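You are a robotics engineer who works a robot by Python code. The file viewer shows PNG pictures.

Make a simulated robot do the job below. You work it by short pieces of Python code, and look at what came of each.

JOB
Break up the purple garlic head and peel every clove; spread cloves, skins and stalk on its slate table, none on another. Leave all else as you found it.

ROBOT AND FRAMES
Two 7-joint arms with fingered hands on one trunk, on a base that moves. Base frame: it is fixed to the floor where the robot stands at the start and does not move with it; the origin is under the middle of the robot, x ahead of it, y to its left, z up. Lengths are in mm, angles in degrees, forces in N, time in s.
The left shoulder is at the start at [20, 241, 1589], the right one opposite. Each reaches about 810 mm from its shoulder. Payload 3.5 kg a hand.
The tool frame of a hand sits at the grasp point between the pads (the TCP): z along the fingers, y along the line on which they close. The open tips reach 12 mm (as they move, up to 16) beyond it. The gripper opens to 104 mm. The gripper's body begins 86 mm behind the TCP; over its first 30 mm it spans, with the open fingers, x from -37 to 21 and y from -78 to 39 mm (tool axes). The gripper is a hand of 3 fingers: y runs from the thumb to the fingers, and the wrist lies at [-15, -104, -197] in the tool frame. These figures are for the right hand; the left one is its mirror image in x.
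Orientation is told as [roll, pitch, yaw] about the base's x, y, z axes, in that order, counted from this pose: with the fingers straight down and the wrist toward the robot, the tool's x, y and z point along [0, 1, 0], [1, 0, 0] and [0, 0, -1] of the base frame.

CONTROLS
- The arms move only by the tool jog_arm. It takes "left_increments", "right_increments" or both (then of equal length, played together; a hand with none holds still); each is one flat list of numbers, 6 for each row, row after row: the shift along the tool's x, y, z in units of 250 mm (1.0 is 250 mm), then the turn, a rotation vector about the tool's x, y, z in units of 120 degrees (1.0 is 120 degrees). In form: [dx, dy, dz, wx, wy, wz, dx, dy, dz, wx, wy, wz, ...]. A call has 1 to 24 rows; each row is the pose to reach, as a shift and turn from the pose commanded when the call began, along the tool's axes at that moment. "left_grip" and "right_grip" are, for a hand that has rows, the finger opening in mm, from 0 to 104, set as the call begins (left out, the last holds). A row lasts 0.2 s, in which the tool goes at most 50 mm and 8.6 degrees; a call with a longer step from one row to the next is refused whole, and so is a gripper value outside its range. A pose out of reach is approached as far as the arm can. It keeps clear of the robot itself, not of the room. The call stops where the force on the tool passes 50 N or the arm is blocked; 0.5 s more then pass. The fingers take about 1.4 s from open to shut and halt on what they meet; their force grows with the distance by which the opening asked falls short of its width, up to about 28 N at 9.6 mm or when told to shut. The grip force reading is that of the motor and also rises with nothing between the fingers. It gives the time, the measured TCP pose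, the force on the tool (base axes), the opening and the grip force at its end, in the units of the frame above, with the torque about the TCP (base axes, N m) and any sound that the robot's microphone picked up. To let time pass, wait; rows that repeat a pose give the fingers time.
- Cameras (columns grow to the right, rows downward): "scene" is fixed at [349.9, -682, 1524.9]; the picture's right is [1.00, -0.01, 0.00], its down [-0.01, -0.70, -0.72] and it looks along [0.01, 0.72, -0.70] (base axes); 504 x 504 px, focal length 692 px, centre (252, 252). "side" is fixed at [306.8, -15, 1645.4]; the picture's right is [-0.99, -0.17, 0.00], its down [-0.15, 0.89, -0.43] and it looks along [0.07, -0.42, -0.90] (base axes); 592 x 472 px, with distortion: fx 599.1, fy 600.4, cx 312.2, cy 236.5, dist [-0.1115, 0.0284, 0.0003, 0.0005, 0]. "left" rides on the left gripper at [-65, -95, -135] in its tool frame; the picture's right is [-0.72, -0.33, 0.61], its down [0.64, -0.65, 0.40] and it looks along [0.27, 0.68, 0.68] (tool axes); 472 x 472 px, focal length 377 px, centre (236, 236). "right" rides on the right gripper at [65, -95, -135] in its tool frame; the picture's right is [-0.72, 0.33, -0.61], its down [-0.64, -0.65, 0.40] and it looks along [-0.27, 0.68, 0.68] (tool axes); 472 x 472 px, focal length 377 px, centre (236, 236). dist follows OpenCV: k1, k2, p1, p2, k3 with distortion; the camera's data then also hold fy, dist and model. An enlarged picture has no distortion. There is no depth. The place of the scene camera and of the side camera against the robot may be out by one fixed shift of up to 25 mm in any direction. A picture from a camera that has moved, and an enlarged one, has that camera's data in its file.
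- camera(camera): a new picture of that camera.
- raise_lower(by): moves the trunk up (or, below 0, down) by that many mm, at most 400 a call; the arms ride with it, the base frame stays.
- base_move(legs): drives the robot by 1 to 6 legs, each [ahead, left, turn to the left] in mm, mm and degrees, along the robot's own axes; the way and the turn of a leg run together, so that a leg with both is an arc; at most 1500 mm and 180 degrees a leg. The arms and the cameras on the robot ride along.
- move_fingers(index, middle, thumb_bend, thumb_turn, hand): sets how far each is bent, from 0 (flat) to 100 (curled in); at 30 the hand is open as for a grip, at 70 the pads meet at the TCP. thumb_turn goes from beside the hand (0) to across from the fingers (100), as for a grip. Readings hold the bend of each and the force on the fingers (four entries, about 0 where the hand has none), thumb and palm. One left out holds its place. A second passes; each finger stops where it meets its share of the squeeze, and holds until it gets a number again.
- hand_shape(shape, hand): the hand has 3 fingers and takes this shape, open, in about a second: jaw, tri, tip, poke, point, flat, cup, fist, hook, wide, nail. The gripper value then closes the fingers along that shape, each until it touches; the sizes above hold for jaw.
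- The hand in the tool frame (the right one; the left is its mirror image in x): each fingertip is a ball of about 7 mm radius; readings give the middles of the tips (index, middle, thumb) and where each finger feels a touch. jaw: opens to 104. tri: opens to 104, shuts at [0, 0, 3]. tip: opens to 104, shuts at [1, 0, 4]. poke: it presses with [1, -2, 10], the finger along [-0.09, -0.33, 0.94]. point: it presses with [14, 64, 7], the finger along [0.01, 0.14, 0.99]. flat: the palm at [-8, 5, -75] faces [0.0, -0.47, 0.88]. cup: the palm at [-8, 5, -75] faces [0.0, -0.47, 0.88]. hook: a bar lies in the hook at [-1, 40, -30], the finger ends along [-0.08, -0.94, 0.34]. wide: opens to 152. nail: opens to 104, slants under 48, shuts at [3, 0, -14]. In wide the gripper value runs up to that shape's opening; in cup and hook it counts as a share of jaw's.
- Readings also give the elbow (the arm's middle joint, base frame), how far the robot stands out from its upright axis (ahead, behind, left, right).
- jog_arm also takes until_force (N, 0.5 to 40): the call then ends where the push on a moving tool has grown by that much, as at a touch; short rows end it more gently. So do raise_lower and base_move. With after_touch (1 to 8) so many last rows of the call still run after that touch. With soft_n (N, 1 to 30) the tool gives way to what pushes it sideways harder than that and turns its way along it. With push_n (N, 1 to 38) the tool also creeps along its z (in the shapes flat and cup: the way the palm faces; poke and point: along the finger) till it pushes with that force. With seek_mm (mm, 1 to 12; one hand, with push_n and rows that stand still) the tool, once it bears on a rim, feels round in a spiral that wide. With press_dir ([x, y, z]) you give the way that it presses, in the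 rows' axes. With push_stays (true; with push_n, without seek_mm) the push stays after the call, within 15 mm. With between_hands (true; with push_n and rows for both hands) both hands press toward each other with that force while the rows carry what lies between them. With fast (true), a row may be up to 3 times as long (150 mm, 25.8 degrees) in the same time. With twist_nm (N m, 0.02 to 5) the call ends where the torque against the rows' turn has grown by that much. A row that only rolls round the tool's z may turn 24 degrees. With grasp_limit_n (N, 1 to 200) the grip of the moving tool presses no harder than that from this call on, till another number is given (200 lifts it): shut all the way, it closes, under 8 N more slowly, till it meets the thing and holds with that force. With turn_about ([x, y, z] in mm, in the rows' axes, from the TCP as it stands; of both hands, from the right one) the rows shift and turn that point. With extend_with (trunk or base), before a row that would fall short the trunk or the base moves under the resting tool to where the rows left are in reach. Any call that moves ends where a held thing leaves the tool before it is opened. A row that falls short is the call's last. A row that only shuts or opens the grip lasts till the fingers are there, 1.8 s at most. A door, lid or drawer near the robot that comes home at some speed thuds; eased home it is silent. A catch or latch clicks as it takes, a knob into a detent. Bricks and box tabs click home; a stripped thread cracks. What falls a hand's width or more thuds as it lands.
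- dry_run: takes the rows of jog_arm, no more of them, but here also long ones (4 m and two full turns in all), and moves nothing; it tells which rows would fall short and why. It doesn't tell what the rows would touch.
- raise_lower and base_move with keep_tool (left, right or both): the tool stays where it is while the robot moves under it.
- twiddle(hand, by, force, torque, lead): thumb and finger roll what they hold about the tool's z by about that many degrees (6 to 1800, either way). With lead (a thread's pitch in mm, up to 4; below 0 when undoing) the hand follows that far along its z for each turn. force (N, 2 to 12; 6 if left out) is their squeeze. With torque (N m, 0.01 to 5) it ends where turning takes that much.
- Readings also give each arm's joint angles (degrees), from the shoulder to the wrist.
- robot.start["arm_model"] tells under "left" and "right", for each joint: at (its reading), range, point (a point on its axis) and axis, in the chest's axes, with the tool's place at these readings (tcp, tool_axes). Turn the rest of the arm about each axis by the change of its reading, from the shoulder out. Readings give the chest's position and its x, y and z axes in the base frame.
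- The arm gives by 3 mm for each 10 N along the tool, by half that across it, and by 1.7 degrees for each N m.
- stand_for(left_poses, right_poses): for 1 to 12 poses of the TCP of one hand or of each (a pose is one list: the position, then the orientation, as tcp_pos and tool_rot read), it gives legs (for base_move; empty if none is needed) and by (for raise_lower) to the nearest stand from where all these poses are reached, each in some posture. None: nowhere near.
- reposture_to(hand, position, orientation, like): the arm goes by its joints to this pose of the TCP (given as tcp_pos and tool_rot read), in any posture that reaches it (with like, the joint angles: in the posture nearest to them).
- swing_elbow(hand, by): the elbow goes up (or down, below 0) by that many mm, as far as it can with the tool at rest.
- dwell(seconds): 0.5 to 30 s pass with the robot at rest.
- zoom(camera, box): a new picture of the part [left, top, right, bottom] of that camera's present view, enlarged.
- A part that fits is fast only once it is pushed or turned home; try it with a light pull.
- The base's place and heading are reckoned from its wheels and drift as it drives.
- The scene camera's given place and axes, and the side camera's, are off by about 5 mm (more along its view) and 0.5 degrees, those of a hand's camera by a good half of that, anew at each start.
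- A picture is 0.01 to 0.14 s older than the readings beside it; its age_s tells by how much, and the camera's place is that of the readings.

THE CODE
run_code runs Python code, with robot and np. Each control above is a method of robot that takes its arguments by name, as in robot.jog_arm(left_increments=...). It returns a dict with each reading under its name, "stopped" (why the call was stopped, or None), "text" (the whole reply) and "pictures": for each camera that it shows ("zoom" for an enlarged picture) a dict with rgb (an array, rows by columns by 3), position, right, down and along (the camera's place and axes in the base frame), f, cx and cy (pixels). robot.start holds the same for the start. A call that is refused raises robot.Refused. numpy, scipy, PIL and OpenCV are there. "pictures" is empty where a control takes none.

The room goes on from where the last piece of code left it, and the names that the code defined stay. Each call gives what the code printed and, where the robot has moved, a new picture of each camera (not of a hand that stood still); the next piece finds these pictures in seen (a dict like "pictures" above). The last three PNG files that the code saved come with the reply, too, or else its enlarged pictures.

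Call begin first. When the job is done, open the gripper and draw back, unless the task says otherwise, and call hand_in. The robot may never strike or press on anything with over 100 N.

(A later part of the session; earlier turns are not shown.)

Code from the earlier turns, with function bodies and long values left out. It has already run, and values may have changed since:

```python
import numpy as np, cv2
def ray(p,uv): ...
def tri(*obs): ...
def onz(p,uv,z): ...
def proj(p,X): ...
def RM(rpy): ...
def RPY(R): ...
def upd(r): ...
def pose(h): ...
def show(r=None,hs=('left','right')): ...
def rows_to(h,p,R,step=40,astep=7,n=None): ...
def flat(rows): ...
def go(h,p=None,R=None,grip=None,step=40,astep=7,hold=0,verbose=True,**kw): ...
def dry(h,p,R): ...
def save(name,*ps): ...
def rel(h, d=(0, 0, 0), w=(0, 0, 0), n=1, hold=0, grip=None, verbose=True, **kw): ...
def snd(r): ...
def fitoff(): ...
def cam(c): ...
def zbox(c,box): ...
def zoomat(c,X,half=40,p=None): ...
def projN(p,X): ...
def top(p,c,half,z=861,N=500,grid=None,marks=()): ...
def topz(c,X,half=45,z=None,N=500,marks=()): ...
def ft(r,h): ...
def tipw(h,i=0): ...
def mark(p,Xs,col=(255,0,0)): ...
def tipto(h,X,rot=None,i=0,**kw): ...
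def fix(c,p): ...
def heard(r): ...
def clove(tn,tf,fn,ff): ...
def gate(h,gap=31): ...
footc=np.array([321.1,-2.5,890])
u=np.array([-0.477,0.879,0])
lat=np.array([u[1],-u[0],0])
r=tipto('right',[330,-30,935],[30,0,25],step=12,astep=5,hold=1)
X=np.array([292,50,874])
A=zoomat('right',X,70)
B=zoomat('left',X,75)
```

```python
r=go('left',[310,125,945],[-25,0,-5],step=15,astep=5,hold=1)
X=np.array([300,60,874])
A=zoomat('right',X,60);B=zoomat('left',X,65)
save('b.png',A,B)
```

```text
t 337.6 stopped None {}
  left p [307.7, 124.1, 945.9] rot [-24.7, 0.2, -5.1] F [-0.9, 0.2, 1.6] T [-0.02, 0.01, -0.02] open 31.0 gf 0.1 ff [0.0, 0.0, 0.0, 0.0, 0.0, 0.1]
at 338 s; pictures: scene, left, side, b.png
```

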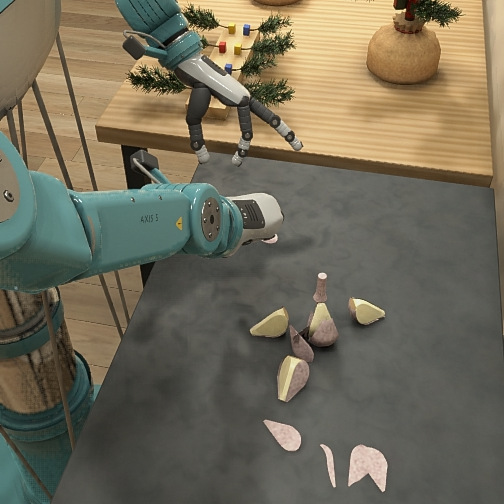

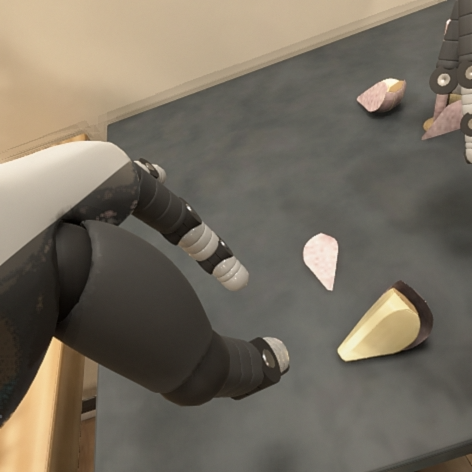

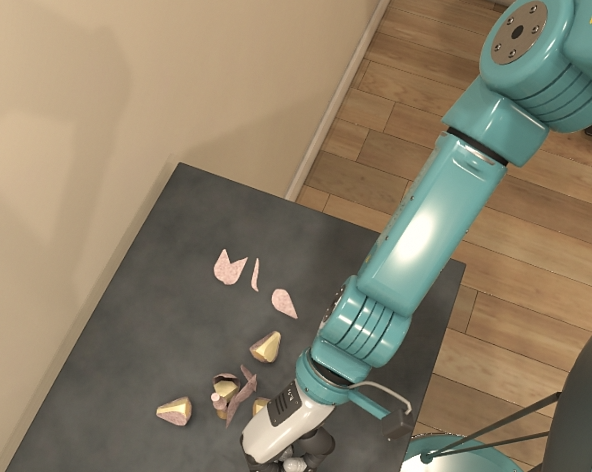

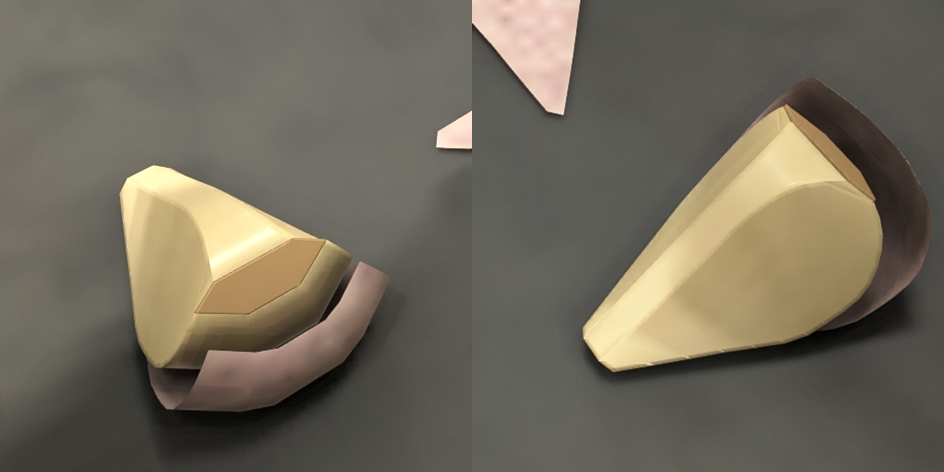

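```python
fn=tri((A,(195,313)),(B,(403,200)));ff=tri((A,(325,241)),(B,(313,104)));print('flesh foot',fn,ff)
sn=tri((A,(207,351)),(B,(440,165)));sf=tri((A,(361,262)),(B,(343,77)));print('skin foot',sn,sf)
print('tip',tri((A,(121,196)),(B,(140,371))),onz(B,(122,348),868))
print('skin rim near',[onz(B,uv,z) for uv,z in [((358,329),866),((392,316),867),((440,280),871),((459,225),878)]], onz(A,(170,409),870))
```

```text
flesh foot (array([285.6,  41.4, 890.4]), array([0.1, 0.1])) (array([305.9,  41. , 890.1]), array([0.2, 0.2]))
skin foot (array([284.9,  34.1, 892.6]), array([1.6, 1.6])) (array([307.4,  34.2, 890.5]), array([0.1, 0.1]))
tip (array([292.2,  84.8, 865.4]), array([0.2, 0.2])) [296.1  85.5 868. ]
skin rim near [array([280.5,  51.8, 866. ]), array([279.3,  46.5, 867. ]), array([279.,  38., 871.]), array([282.4,  32.2, 878. ])] [278.3  41.8 870. ]
at 338 s; pictures: none, as the robot has not moved
```

```python
r=upd(robot.move_fingers(hand='left',index=52,thumb_bend=52));r=upd(robot.dwell(seconds=0.6))
Rl=RM([-36,2,7.5]);Pg=np.array([296,47,870.2])-Rl@np.array([-3.2,-0.5,4])
r=go('left',Pg+[0,5,35],Rl,step=12,astep=5,hold=1)
r=go('left',Pg+[0,0,6],Rl,step=8,hold=2)
r=go('left',Pg,Rl,step=2,hold=2);print(tipw('left',0),tipw('left',2))
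for n in (56,58.5,60):
    r=upd(robot.move_fingers(hand='left',index=n,thumb_bend=n));show(r,'left');ft(r,'left')
A=zoomat('right',X,70);B=zoomat('left',X,80)
save('b.png',A,B)
```

```text
t 341.1 stopped None {}
  left p [297.8, 57.5, 905.5] rot [-36.2, 1.7, 7.2] F [0.6, -0.1, -0.2] T [-0.03, -0.01, 0.02] open 47.1 gf 0.1 ff [0.1, 0.0, 0.0, 0.1, 0.0, 0.0]
t 342.5 stopped None {}
  left p [295.6, 52.8, 877.9] rot [-35.9, 2.1, 7.8] F [0.2, 0.6, 0.1] T [-0.01, -0.04, 0.0] open 47.1 gf 0.0 ff [0.0, 0.0, 0.0, 0.1, 0.1, 0.0]
t 343.8 stopped None {}
  left p [294.8, 51.2, 870.8] rot [-35.9, 2.0, 7.4] F [-0.5, 0.2, 0.6] T [-0.03, -0.01, -0.01] open 47.0 gf 0.1 ff [0.1, 0.1, 0.0, 0.0, 0.1, 0.1]
[324.6  48.4 870.1] [264.1  46.  868.7]
t 344.7 stopped None {}
  left p [294.7, 51.4, 870.8] rot [-35.8, 2.0, 7.3] F [0.1, 0.4, 0.2] T [-0.04, 0.02, 0.01] open 37.3 gf 0.0 ff [0.1, 0.0, 0.0, 0.1, 0.1, 0.0]
   tips [[-5.9, 26.6, 4.0], [11.5, 106.0, -18.6], [0.1, -26.1, 3.0]] touch None
t 345.6 stopped None {}
  left p [294.7, 51.4, 870.9] rot [-35.8, 2.0, 7.3] F [0.1, -0.6, -0.2] T [0.02, 0.01, -0.02] open 31.8 gf 0.0 ff [0.1, 0.0, 0.0, 0.1, 0.1, 0.1]
   tips [[-6.1, 23.3, 3.4], [11.5, 106.0, -18.6], [0.2, -24.4, 3.3]] touch None
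t 346.9 stopped None {}
  left p [294.8, 51.5, 870.8] rot [-35.8, 2.0, 7.3] F [-0.3, -0.3, 0.6] T [-0.02, 0.02, 0.01] open 28.9 gf 0.0 ff [0.1, 0.0, 0.1, 0.0, 0.0, 0.0]
   tips [[-6.0, 22.0, 4.0], [11.5, 106.0, -18.6], [-2.2, -22.0, 2.2]] touch None
at 347 s; pictures: scene, left, side, b.png
```

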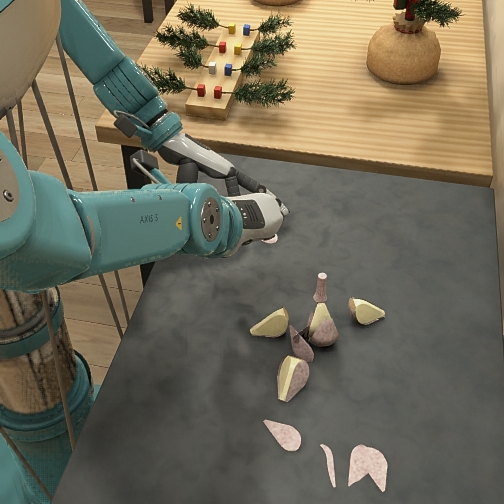

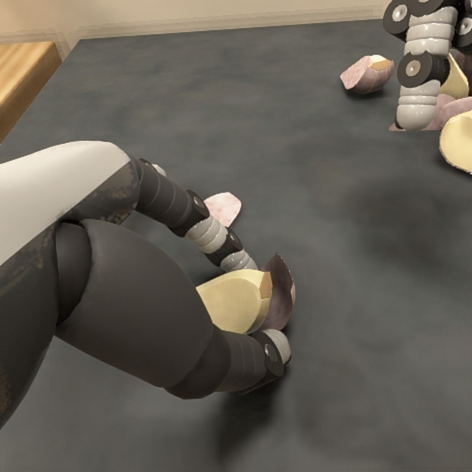

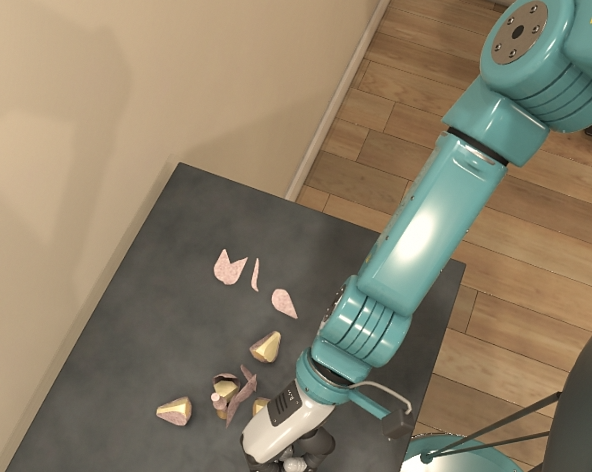

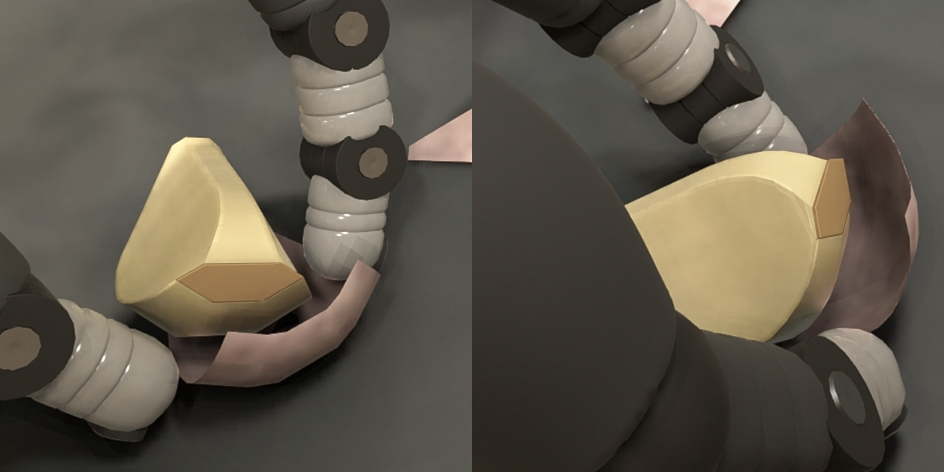

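```python
fn=tri((A,(176,282)),(B,(346,238)));ff=tri((A,(303,279)),(B,(371,159)));print('flesh foot',fn,ff)
print('tip',onz(A,(187,138),872))
r=rel('left',(0,0,-1),(0,3,0),n=3,hold=2);ft(r,'left')
if r['left_finger forces'][0]<0.5:
    r=rel('left',(0,0,-1),n=2,hold=2);ft(r,'left')
```

```text
flesh foot (array([284.1,  46.2, 892.4]), array([0., 0.])) (array([301.4,  37.9, 885.6]), array([0.1, 0.1]))
tip [305.3  88.2 872. ]
t 348.0 stopped None {}
  left p [295.2, 50.8, 870.3] rot [-35.5, 5.1, 7.4] F [0.4, -0.6, 0.8] T [0.0, -0.02, 0.0] open 26.6 gf 0.2 ff [0.6, 0.0, 0.1, 0.1, 0.0, 0.1]
   tips [[-6.1, 20.0, 3.5], [11.5, 106.0, -18.6], [-1.2, -20.8, 2.5]] touch [[-2.0, 21.2, 12.2], None, None]
at 348 s; pictures: scene, left, side
```

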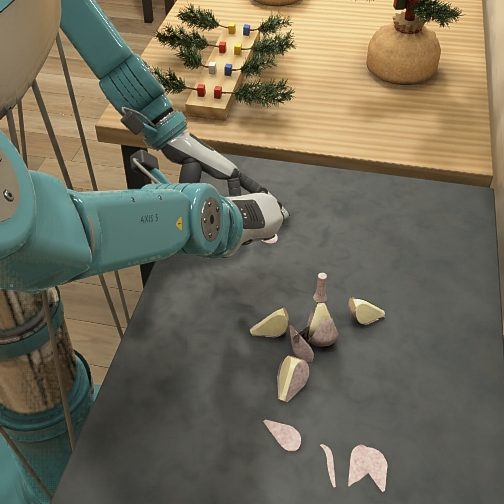

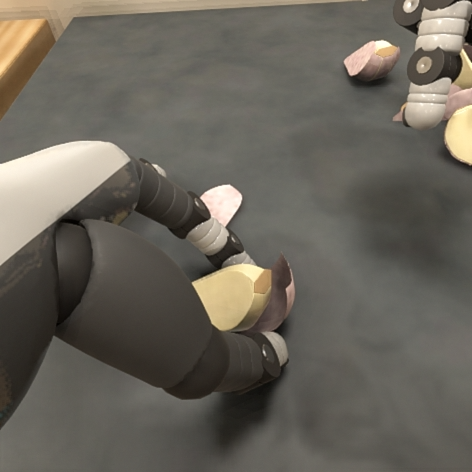

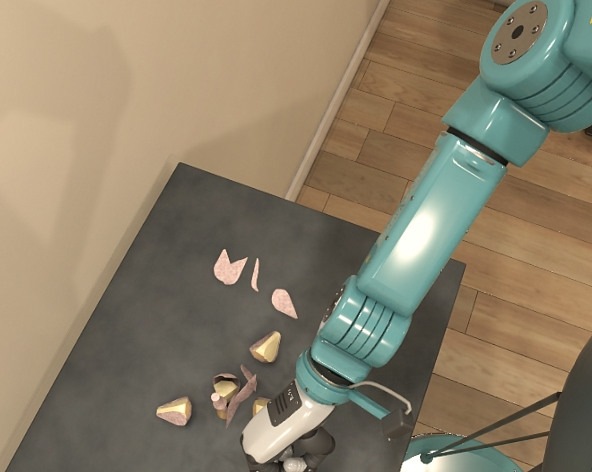

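```python
r=rel('left',(0,0,-0.6),n=1,hold=1)
r=tipto('right',[291,22,910],[52,0,0],step=8,astep=4,hold=1)
r=tipto('right',[291,30,896],[52,0,0],step=3,hold=2);print(tipw('right'))
r=rel('right',(1,12,-1),n=6,hold=1,until_force=4);ft(r,'right');show(r,'left')
X=np.array([297,65,874])
A=zoomat('right',X,100);B=zoomat('left',X,100)
save('b.png',A,B)
```

```text
t 348.6 stopped None {}
  left p [295.5, 50.4, 870.1] rot [-35.5, 5.0, 7.4] F [0.2, 0.0, 3.3] T [-0.02, -0.1, -0.01] open 26.4 gf 1.3 ff [3.1, 0.0, 0.0, 0.0, 0.1, 0.0]
t 351.1 stopped None {}
  right p [290.9, 18.1, 911.1] rot [51.6, -0.1, 0.3] F [0.0, -0.2, 0.0] T [-0.01, 0.03, 0.01] open 0.0 gf 0.1 ff [0.1, 0.1, 0.0, 0.1, 0.0, 0.0]
t 353.2 stopped None {}
  right p [290.0, 24.4, 895.7] rot [52.1, -0.1, -0.3] F [-0.6, 0.7, -0.6] T [0.0, 0.0, 0.02] open 0.0 gf 0.0 ff [0.1, 0.0, 0.0, 0.1, 0.0, 0.0]
[290.7  29.  895.4]
t 355.1 stopped None {}
  right p [291.8, 37.1, 894.9] rot [52.1, -0.1, -0.3] F [0.4, 0.3, -0.1] T [-0.04, 0.02, 0.0] open 0.0 gf 0.1 ff [0.0, 0.0, 0.0, 0.1, 0.1, 0.0]
   tips [[2.6, 0.7, 3.8], [-9.3, -3.2, -47.0], [5.6, -3.2, -41.2]] touch None
t 355.1 stopped None {}
  left p [295.1, 50.8, 870.6] rot [-35.4, 4.9, 7.3] F [0.7, -0.6, 2.4] T [0.02, -0.05, -0.02] open 23.6 gf 1.4 ff [2.2, 0.0, 0.0, 0.0, 0.0, 0.2]
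at 355 s; pictures: scene, right, left, side, b.png
```

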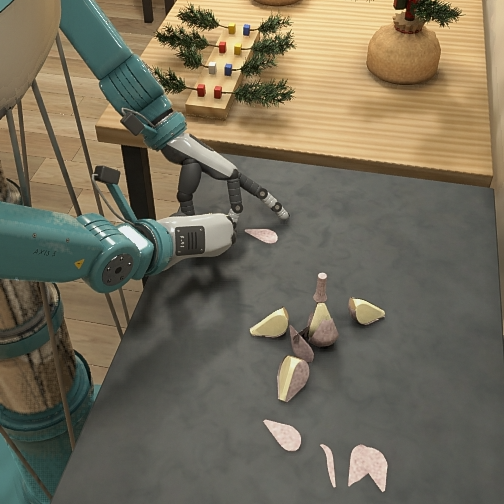

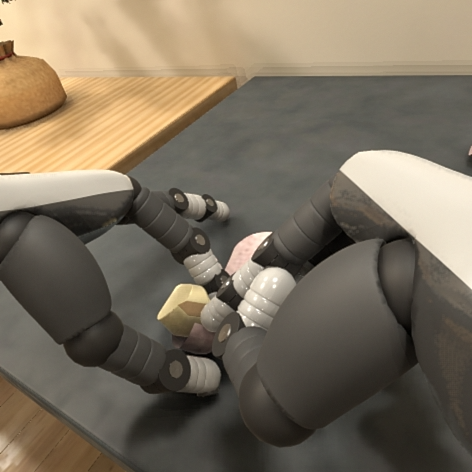

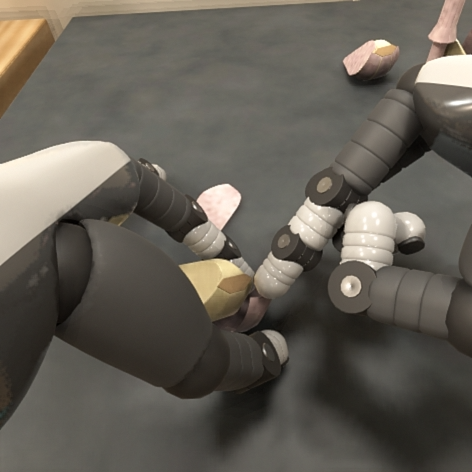

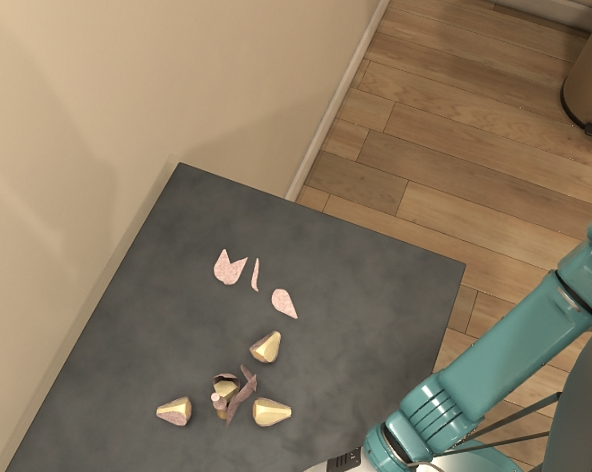

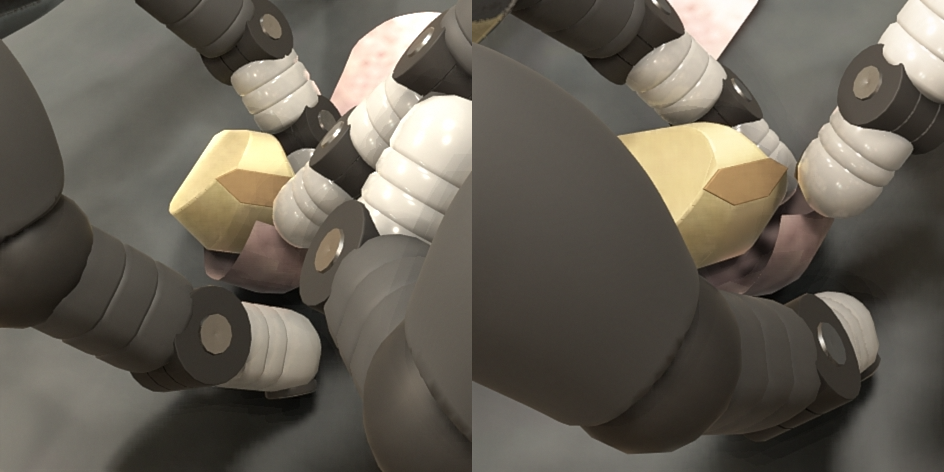

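```python
r=rel('right',(0,-3,10),n=3)
r=tipto('right',[300,-10,935],[30,0,0],step=10,astep=5,hold=1)
A=zoomat('right',X,80);B=zoomat('left',X,110)
r=tipto('right',[380,-30,975],[0,0,30],step=15,astep=5,hold=1)
Cc=zoomat('scene',X,35);A2=zoomat('right',X,70)
save('a.png',A,B);save('b.png',A2,Cc)
```

```text
t 356.8 stopped None {}
  right p [291.2, 33.5, 905.2] rot [52.1, -0.1, -0.3] F [-0.2, 0.7, -0.1] T [-0.02, -0.02, -0.01] open 0.0 gf 0.0 ff [0.1, 0.0, 0.0, 0.0, 0.0, 0.0]
t 358.7 stopped None {}
  right p [299.1, -14.1, 937.3] rot [30.0, 0.2, 0.0] F [0.3, -0.5, 0.2] T [-0.03, 0.01, -0.02] open 0.0 gf 0.1 ff [0.1, 0.0, 0.0, 0.1, 0.0, 0.0]
t 361.0 stopped None {}
  right p [378.9, -33.0, 976.7] rot [0.2, 0.0, 30.2] F [0.4, 0.0, -0.9] T [0.0, -0.03, -0.01] open 0.0 gf 0.1 ff [0.0, 0.1, 0.0, 0.1, 0.0, 0.1]
at 361 s; pictures: scene, right, left, side, a.png, b.png
```

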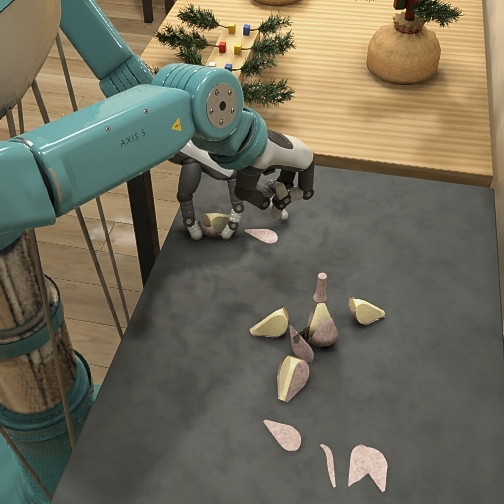

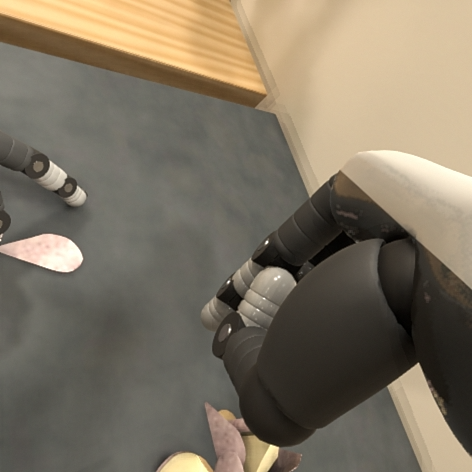

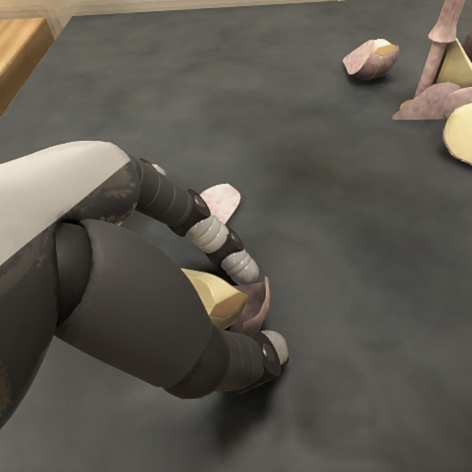

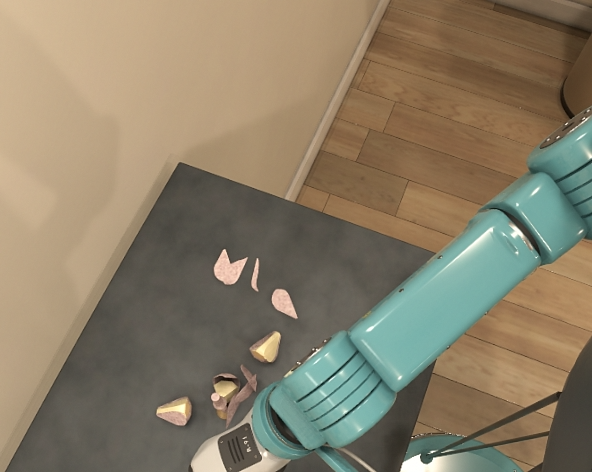

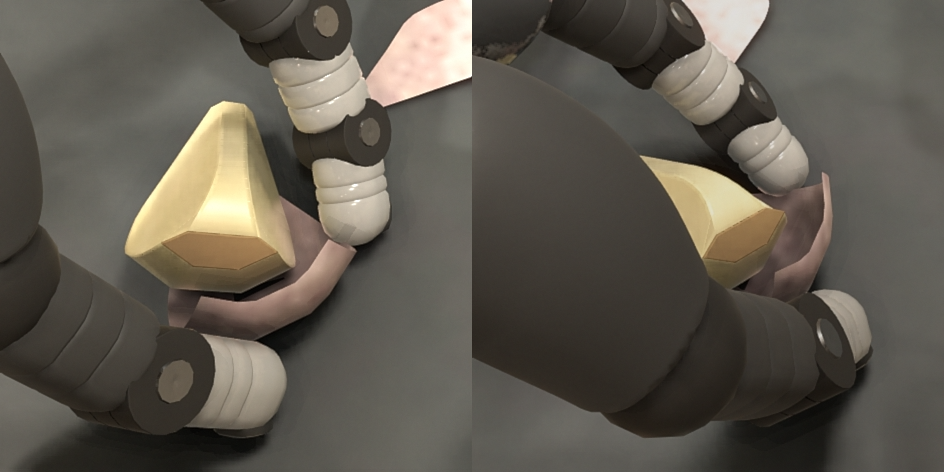

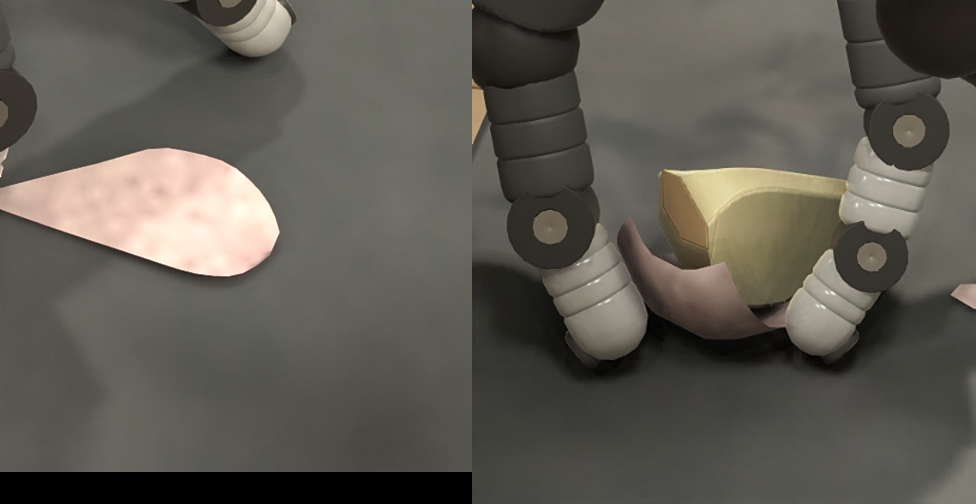

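```python
r=tipto('right',[380,-110,990],[15,0,30],step=20,astep=5)
r=rel('left',(12,-20,0),n=6,hold=1);ft(r,'left')
X=np.array([310,40,874])
B=zoomat('left',X,100);Cc=zoomat('scene',X,35);A=zoomat('right',X,50)
save('b.png',A,B,Cc)
```

```text
t 362.5 stopped None {}
  right p [382.0, -114.2, 994.7] rot [14.7, -0.1, 29.8] F [0.4, -0.2, -0.1] T [0.05, -0.03, -0.01] open 0.0 gf 0.0 ff [0.1, 0.0, 0.0, 0.0, 0.0, 0.0]
t 364.4 stopped None {}
  left p [306.9, 30.7, 870.7] rot [-35.4, 4.9, 7.5] F [0.9, -0.1, 1.1] T [-0.01, -0.04, 0.01] open 22.1 gf 0.7 ff [1.4, 0.0, 0.1, 0.1, 0.0, 0.0]
   tips [[-5.2, 16.2, 3.9], [11.5, 106.0, -18.6], [-1.2, -20.8, 2.5]] touch [[-0.6, 17.0, 12.5], None, None]
at 364 s; pictures: scene, right, left, side, b.png
```

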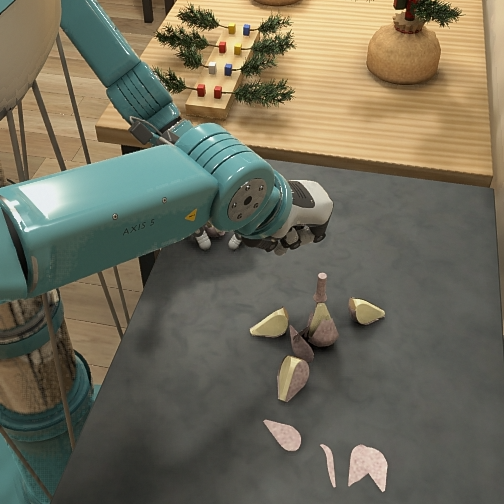

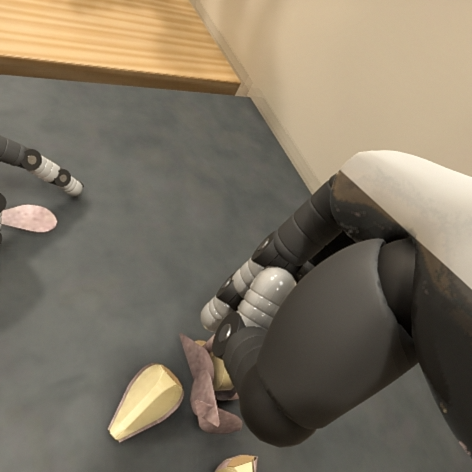

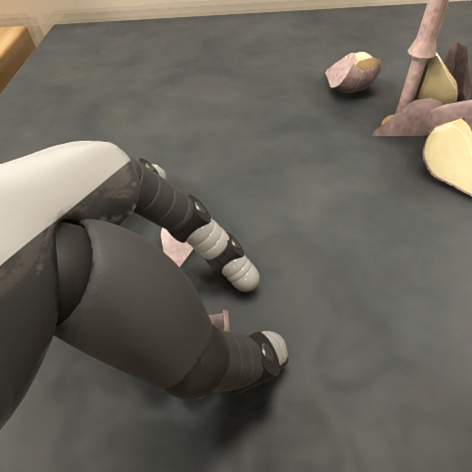

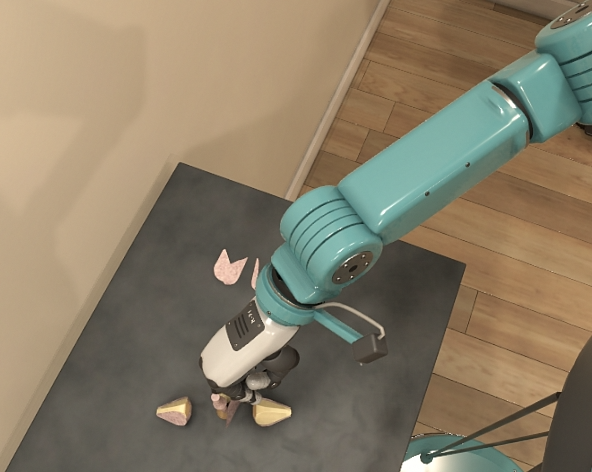

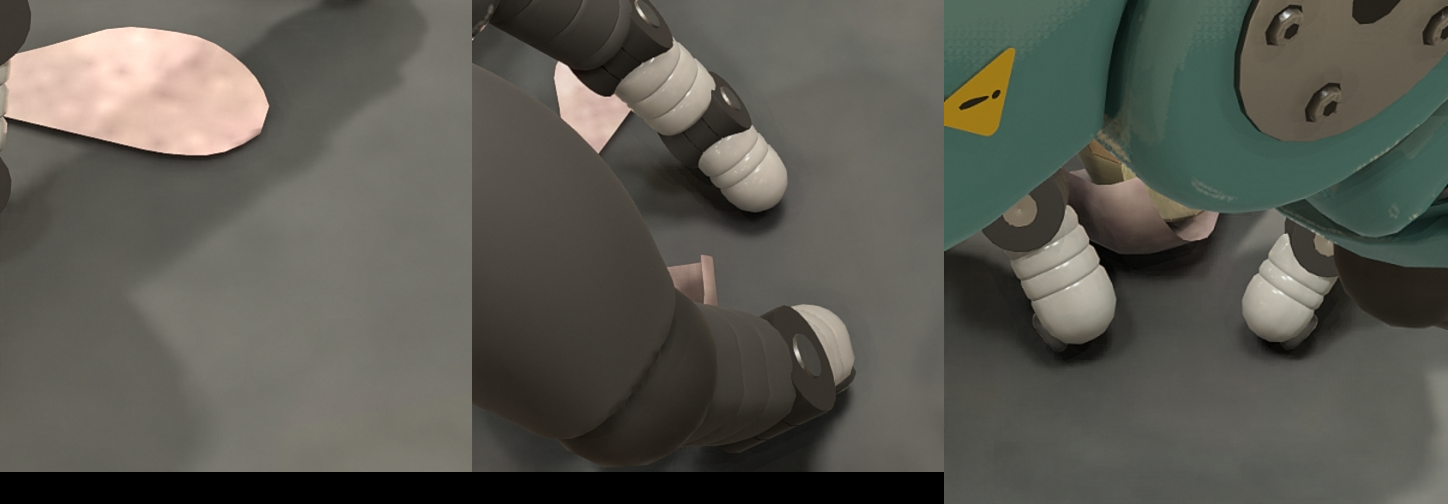

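```python
r=rel('left',(0,-5,15),n=3)
r=rel('left',(0,10,50),n=5)
r=go('left',[330,120,960],[-10,0,-20],step=15,astep=5,hold=1)
r=tipto('right',[330,-30,950],[10,0,30],step=15,astep=5,hold=1)
X=np.array([298,58,874])
A=zoomat('right',X,55);B=zoomat('left',X,55)
save('b.png',A,B)
```

```text
t 365.4 stopped None {}
  left p [307.5, 26.8, 886.8] rot [-35.4, 5.0, 7.5] F [0.7, 0.1, 0.5] T [-0.03, -0.02, 0.03] open 26.7 gf 0.1 ff [0.1, 0.1, 0.0, 0.0, 0.1, 0.1]
t 366.9 stopped None {}
  left p [306.7, 36.7, 934.5] rot [-35.4, 5.0, 7.5] F [-0.1, 0.1, 0.0] T [0.02, 0.01, -0.01] open 26.7 gf 0.1 ff [0.1, 0.0, 0.1, 0.0, 0.0, 0.0]
t 369.1 stopped None {}
  left p [328.5, 120.8, 961.1] rot [-10.3, 0.0, -20.2] F [0.0, -0.7, -0.1] T [0.01, -0.02, 0.0] open 26.7 gf 0.1 ff [0.1, 0.0, 0.0, 0.1, 0.0, 0.0]
t 371.0 stopped None {}
  right p [332.2, -32.7, 952.0] rot [10.2, -0.1, 29.8] F [0.0, -0.3, 0.9] T [0.02, 0.01, 0.0] open 0.0 gf 0.0 ff [0.0, 0.1, 0.0, 0.0, 0.0, 0.0]
at 371 s; pictures: scene, right, left, side, b.png
```

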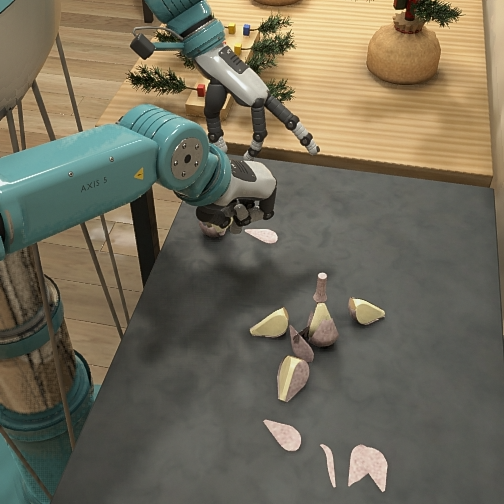

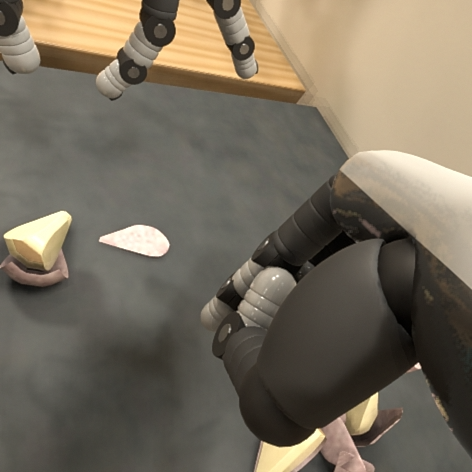

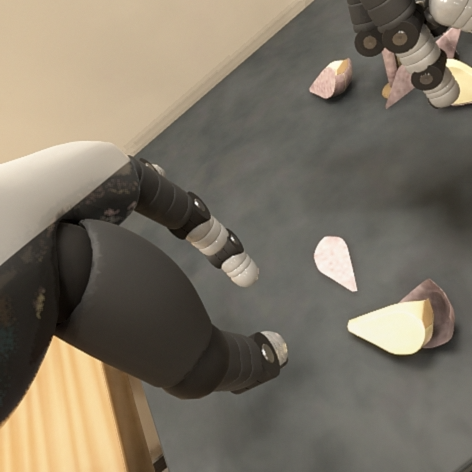

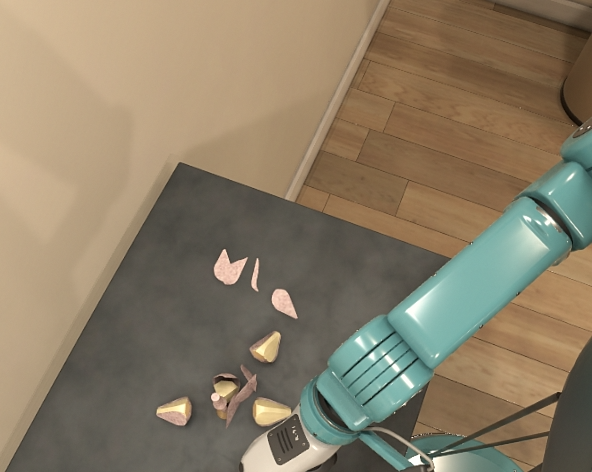

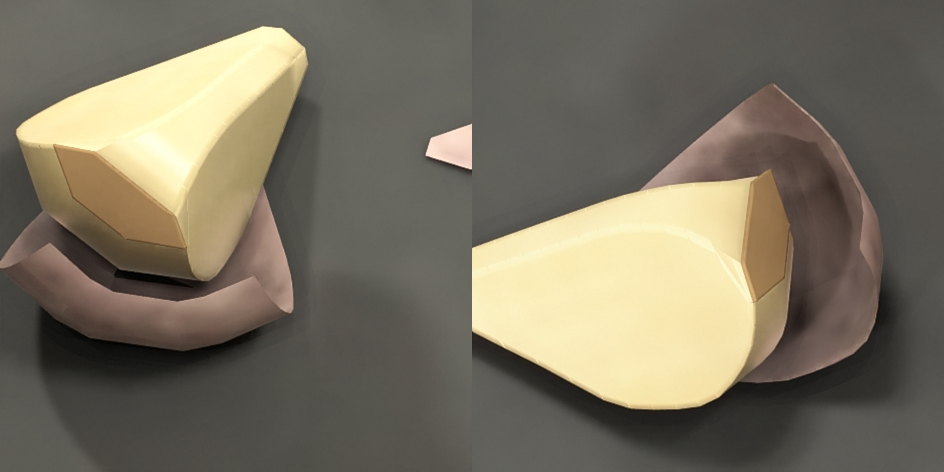

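```python
fn=tri((A,(54,146)),(B,(281,302)));ff=tri((A,(187,247)),(B,(297,170)));print('flesh foot',fn,ff)
B2=zoomat('left',[305,75,870],55)
print('tip',tri((A,(285,32)),(B2,proj(B2,onz(cam('left'),(349,325),868)))))
print('skin foot',onz(A,(50,244),889),onz(A,(254,278),889))
save('b.png',top(A,[298,62],45,866),top(B2,[298,62],45,866),top(B,[298,62],45,866))
```

```text
flesh foot (array([283.7,  66.8, 894.1]), array([0.1, 0.1])) (array([293.3,  50. , 888.8]), array([0.2, 0.2]))
tip (array([324.5,  85.6, 874.8]), array([0.6, 0.6]))
skin foot [279.3  56.2 889. ] [299.   42.7 889. ]
at 371 s; pictures: b.png
```

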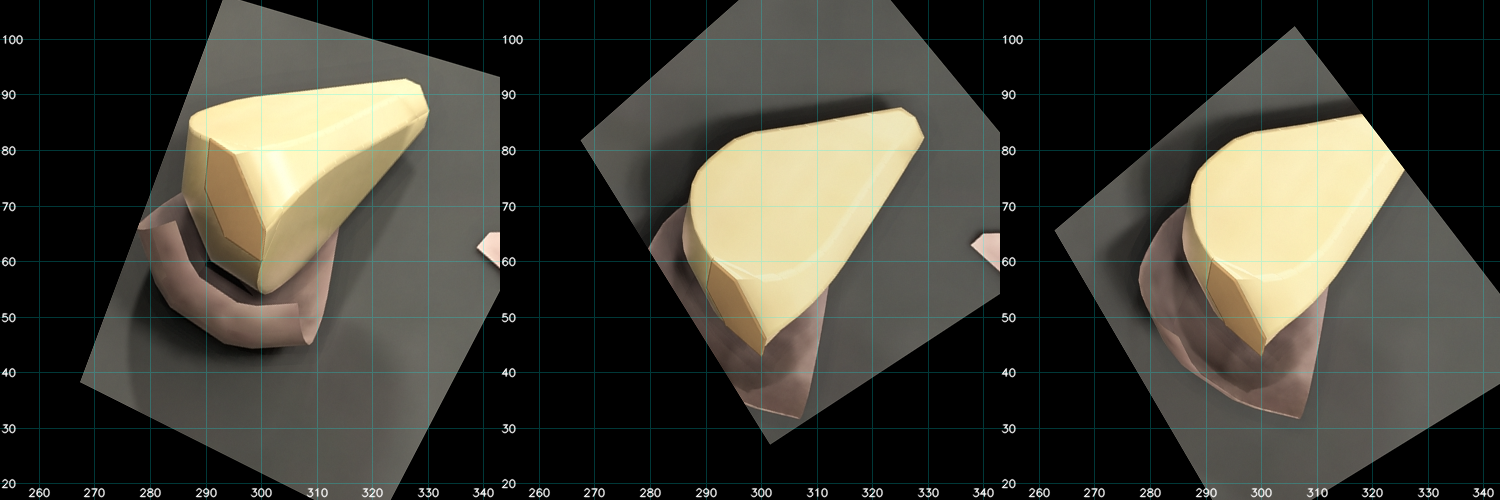

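```python
print(tri((A,(254,278)),(B,(303,85))),tri((A,(291,311)),(B,(303,85))))
print(tri((A,(50,244)),(B,(409,290))),tri((A,(3,267)),(B,(385,350))))
print(tri((A,(175,300)),(B,(375,170))),tri((A,(102,289)),(B,(390,240))))
r=tipto('right',[390,-60,975],[0,0,30],step=20,astep=5,hold=1)
Cc=zoomat('scene',X,25);save('b.png',Cc)
```

```text
(array([297.7,  41. , 892.9]), array([0.1, 0.1])) (array([301.5,  38. , 884.5]), array([1.1, 1.1]))
(array([277.2,  55.9, 889.1]), array([2.1, 2.1])) (array([275.9,  60.9, 876.7]), array([0., 0.]))
(array([288.2,  44.2, 886.7]), array([1.5, 1.5])) (array([282.4,  50.3, 883.7]), array([1.1, 1.1]))
t 372.4 stopped None {}
  right p [391.3, -61.4, 980.6] rot [0.2, 0.0, 30.2] F [0.5, -0.2, 1.0] T [0.01, 0.01, 0.01] open 0.0 gf 0.1 ff [0.0, 0.0, 0.0, 0.0, 0.0, 0.0]
at 372 s; pictures: scene, right, side, b.png
```

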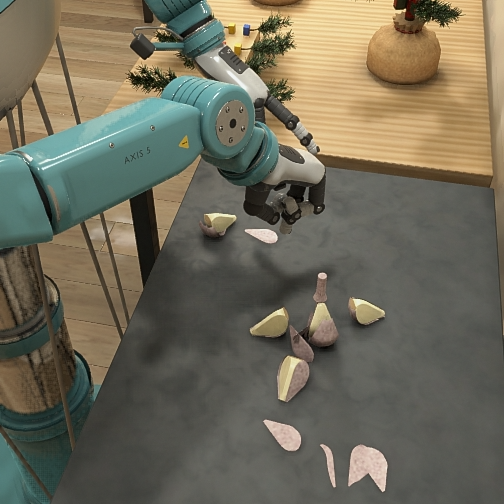

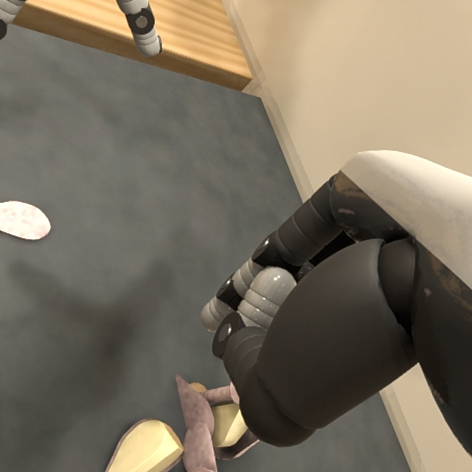

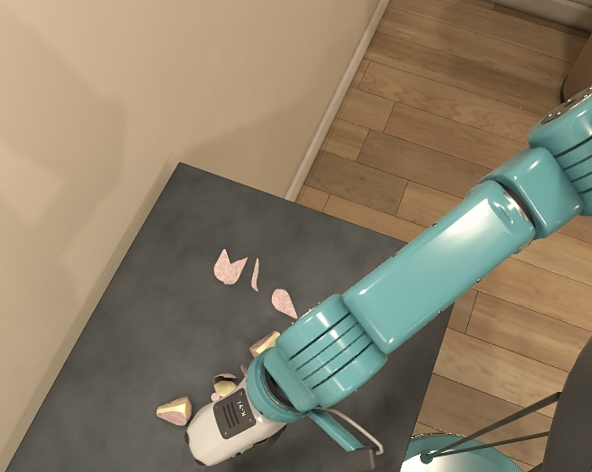

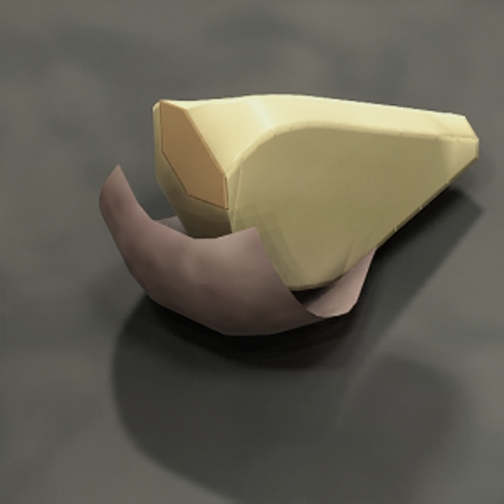

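```python
r=tipto('right',[350,-120,980],[0,0,30],step=20,astep=5)
r=upd(robot.hand_shape(shape='jaw',hand='left'))
Rl=RM([-30,-5,-48.6]);Pg=np.array([295,69.9,882.4])-Rl@np.array([1.2,0,3.5])
r=go('left',Pg+[0,0,55],Rl,grip=42,step=15,astep=5,hold=4)
r=go('left',Pg+[0,0,8],Rl,step=10,hold=2)
r=go('left',Pg,Rl,step=3,hold=2);print(tipw('left',0),tipw('left',1),tipw('left',2))
B=zoomat('left',X,85);Cc=zoomat('scene',X,30)
save('a.png',B,Cc)
r=rel('left',hold=6,grip=15,grasp_limit_n=2);ft(r,'left')
B=zoomat('left',X,85);Cc=zoomat('scene',X,30)
save('b.png',B,Cc)
```

```text
t 373.7 stopped None {}
  right p [349.9, -122.7, 984.0] rot [-0.2, 0.2, 30.4] F [0.2, -0.1, -1.1] T [0.03, 0.02, 0.02] open 0.0 gf 0.0 ff [0.1, 0.1, 0.0, 0.0, 0.0, 0.0]
t 377.1 stopped None {}
  left p [298.4, 70.5, 939.9] rot [-29.5, -5.0, -48.7] F [1.1, -0.3, -0.8] T [0.0, 0.03, -0.01] open 40.1 gf 0.0 ff [0.1, 0.1, 0.0, 0.0, 0.0, 0.1]
t 378.6 stopped None {}
  left p [294.8, 70.3, 894.2] rot [-30.4, -5.0, -48.6] F [-0.4, 0.0, -0.6] T [-0.01, 0.01, -0.03] open 40.1 gf 0.1 ff [0.0, 0.0, 0.0, 0.0, 0.0, 0.0]
t 379.7 stopped None {}
  left p [294.7, 70.8, 884.2] rot [-29.4, -4.9, -48.8] F [-0.9, 0.2, 0.7] T [-0.01, 0.01, 0.0] open 40.1 gf 0.1 ff [0.0, 0.1, 0.0, 0.0, 0.0, 0.1]
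[307.3  44.9 885.5] [319.6  54.2 877.4] [275.5  91.3 879.3]
t 381.7 stopped None {}
  left p [294.7, 70.9, 884.3] rot [-29.4, -4.9, -48.7] F [-0.3, -0.4, 0.2] T [-0.02, -0.05, -0.03] open 18.6 gf 2.0 ff [0.4, 0.4, 0.1, 0.1, 0.8, 0.0]
   tips [[-6.3, 13.2, 4.0], [10.8, 15.2, 3.6], [-1.3, -16.0, 3.4]] touch [[-4.3, 7.9, 6.8], [12.9, 10.8, 9.2], [0.6, -11.1, 7.3]]
at 382 s; pictures: scene, right, left, side, a.png, b.png
```

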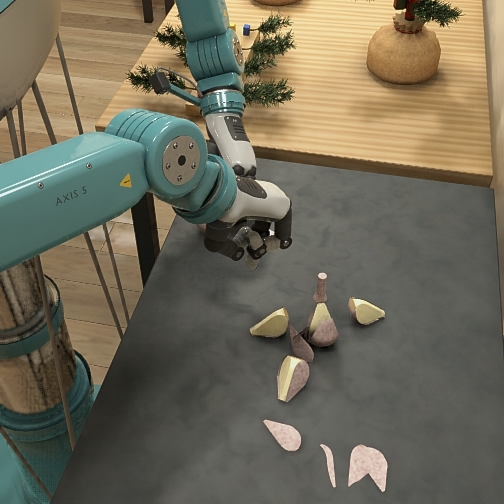

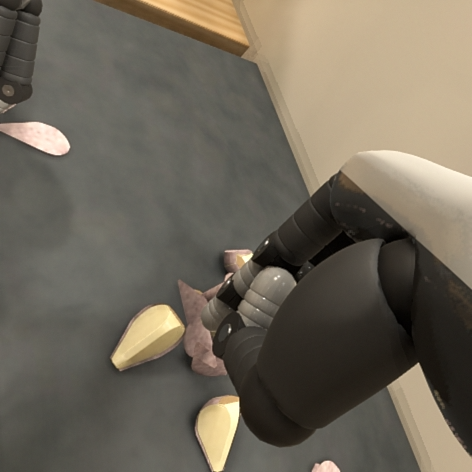

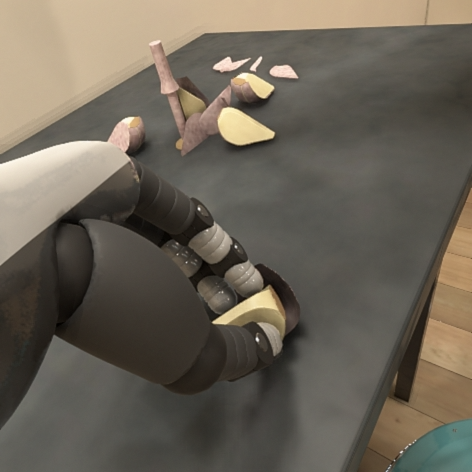

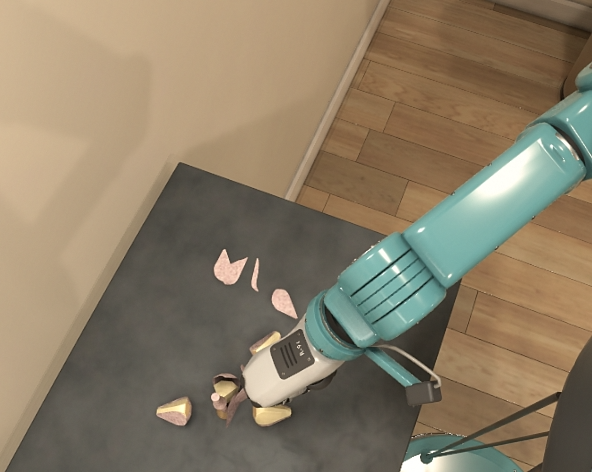

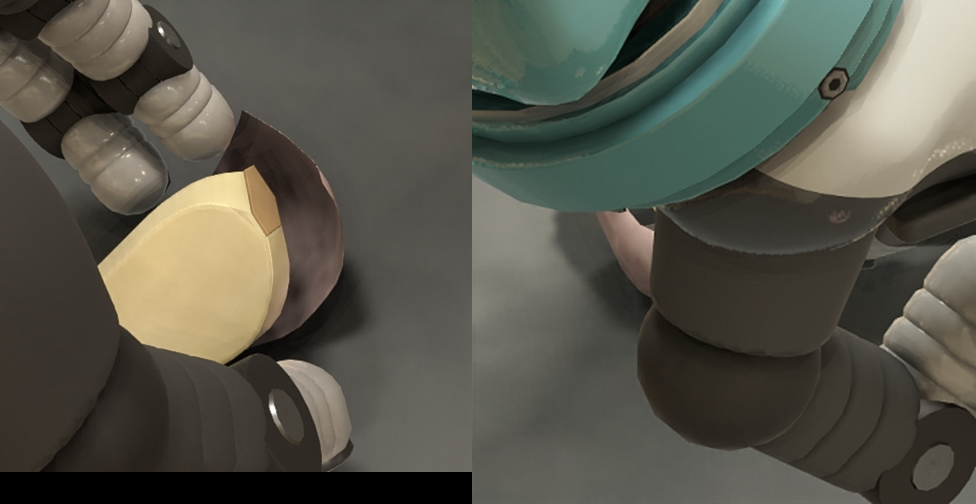

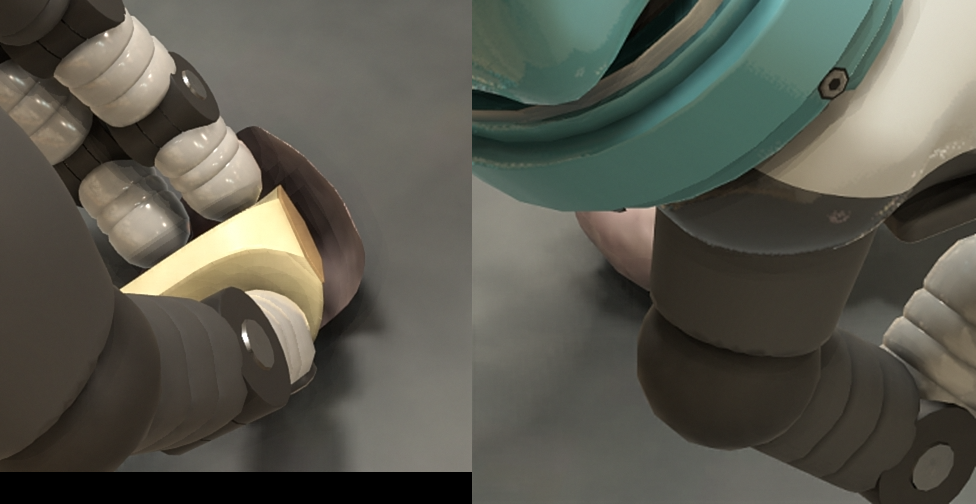

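```python
uu=np.array([np.cos(np.radians(50)),np.sin(np.radians(50)),0])
r=tipto('right',[330,-40,950],[15,0,35],step=15,astep=5)
r=rel('left',uu*12+[0,0,-1],n=4,hold=1);ft(r,'left')
A=zoomat('right',X,65);B=zoomat('left',X,95)
save('b.png',A,B)
```

```text
t 383.4 stopped None {}
  right p [332.4, -44.8, 951.4] rot [14.9, 0.0, 34.7] F [-0.1, 0.6, -0.3] T [-0.03, 0.0, 0.02] open 0.0 gf 0.1 ff [0.0, 0.0, 0.1, 0.1, 0.1, 0.1]
t 384.5 stopped None {}
  left p [301.5, 78.6, 884.3] rot [-29.6, -4.8, -48.7] F [0.0, 0.3, 0.5] T [-0.01, 0.01, 0.0] open 17.4 gf 2.0 ff [0.6, 0.0, 0.0, 0.0, 0.2, 0.1]
   tips [[-6.3, 13.2, 4.0], [10.8, 15.2, 3.6], [-1.7, -15.5, 2.7]] touch [[-6.3, 8.7, 7.1], None, None]
at 385 s; pictures: scene, right, left, side, b.png
```

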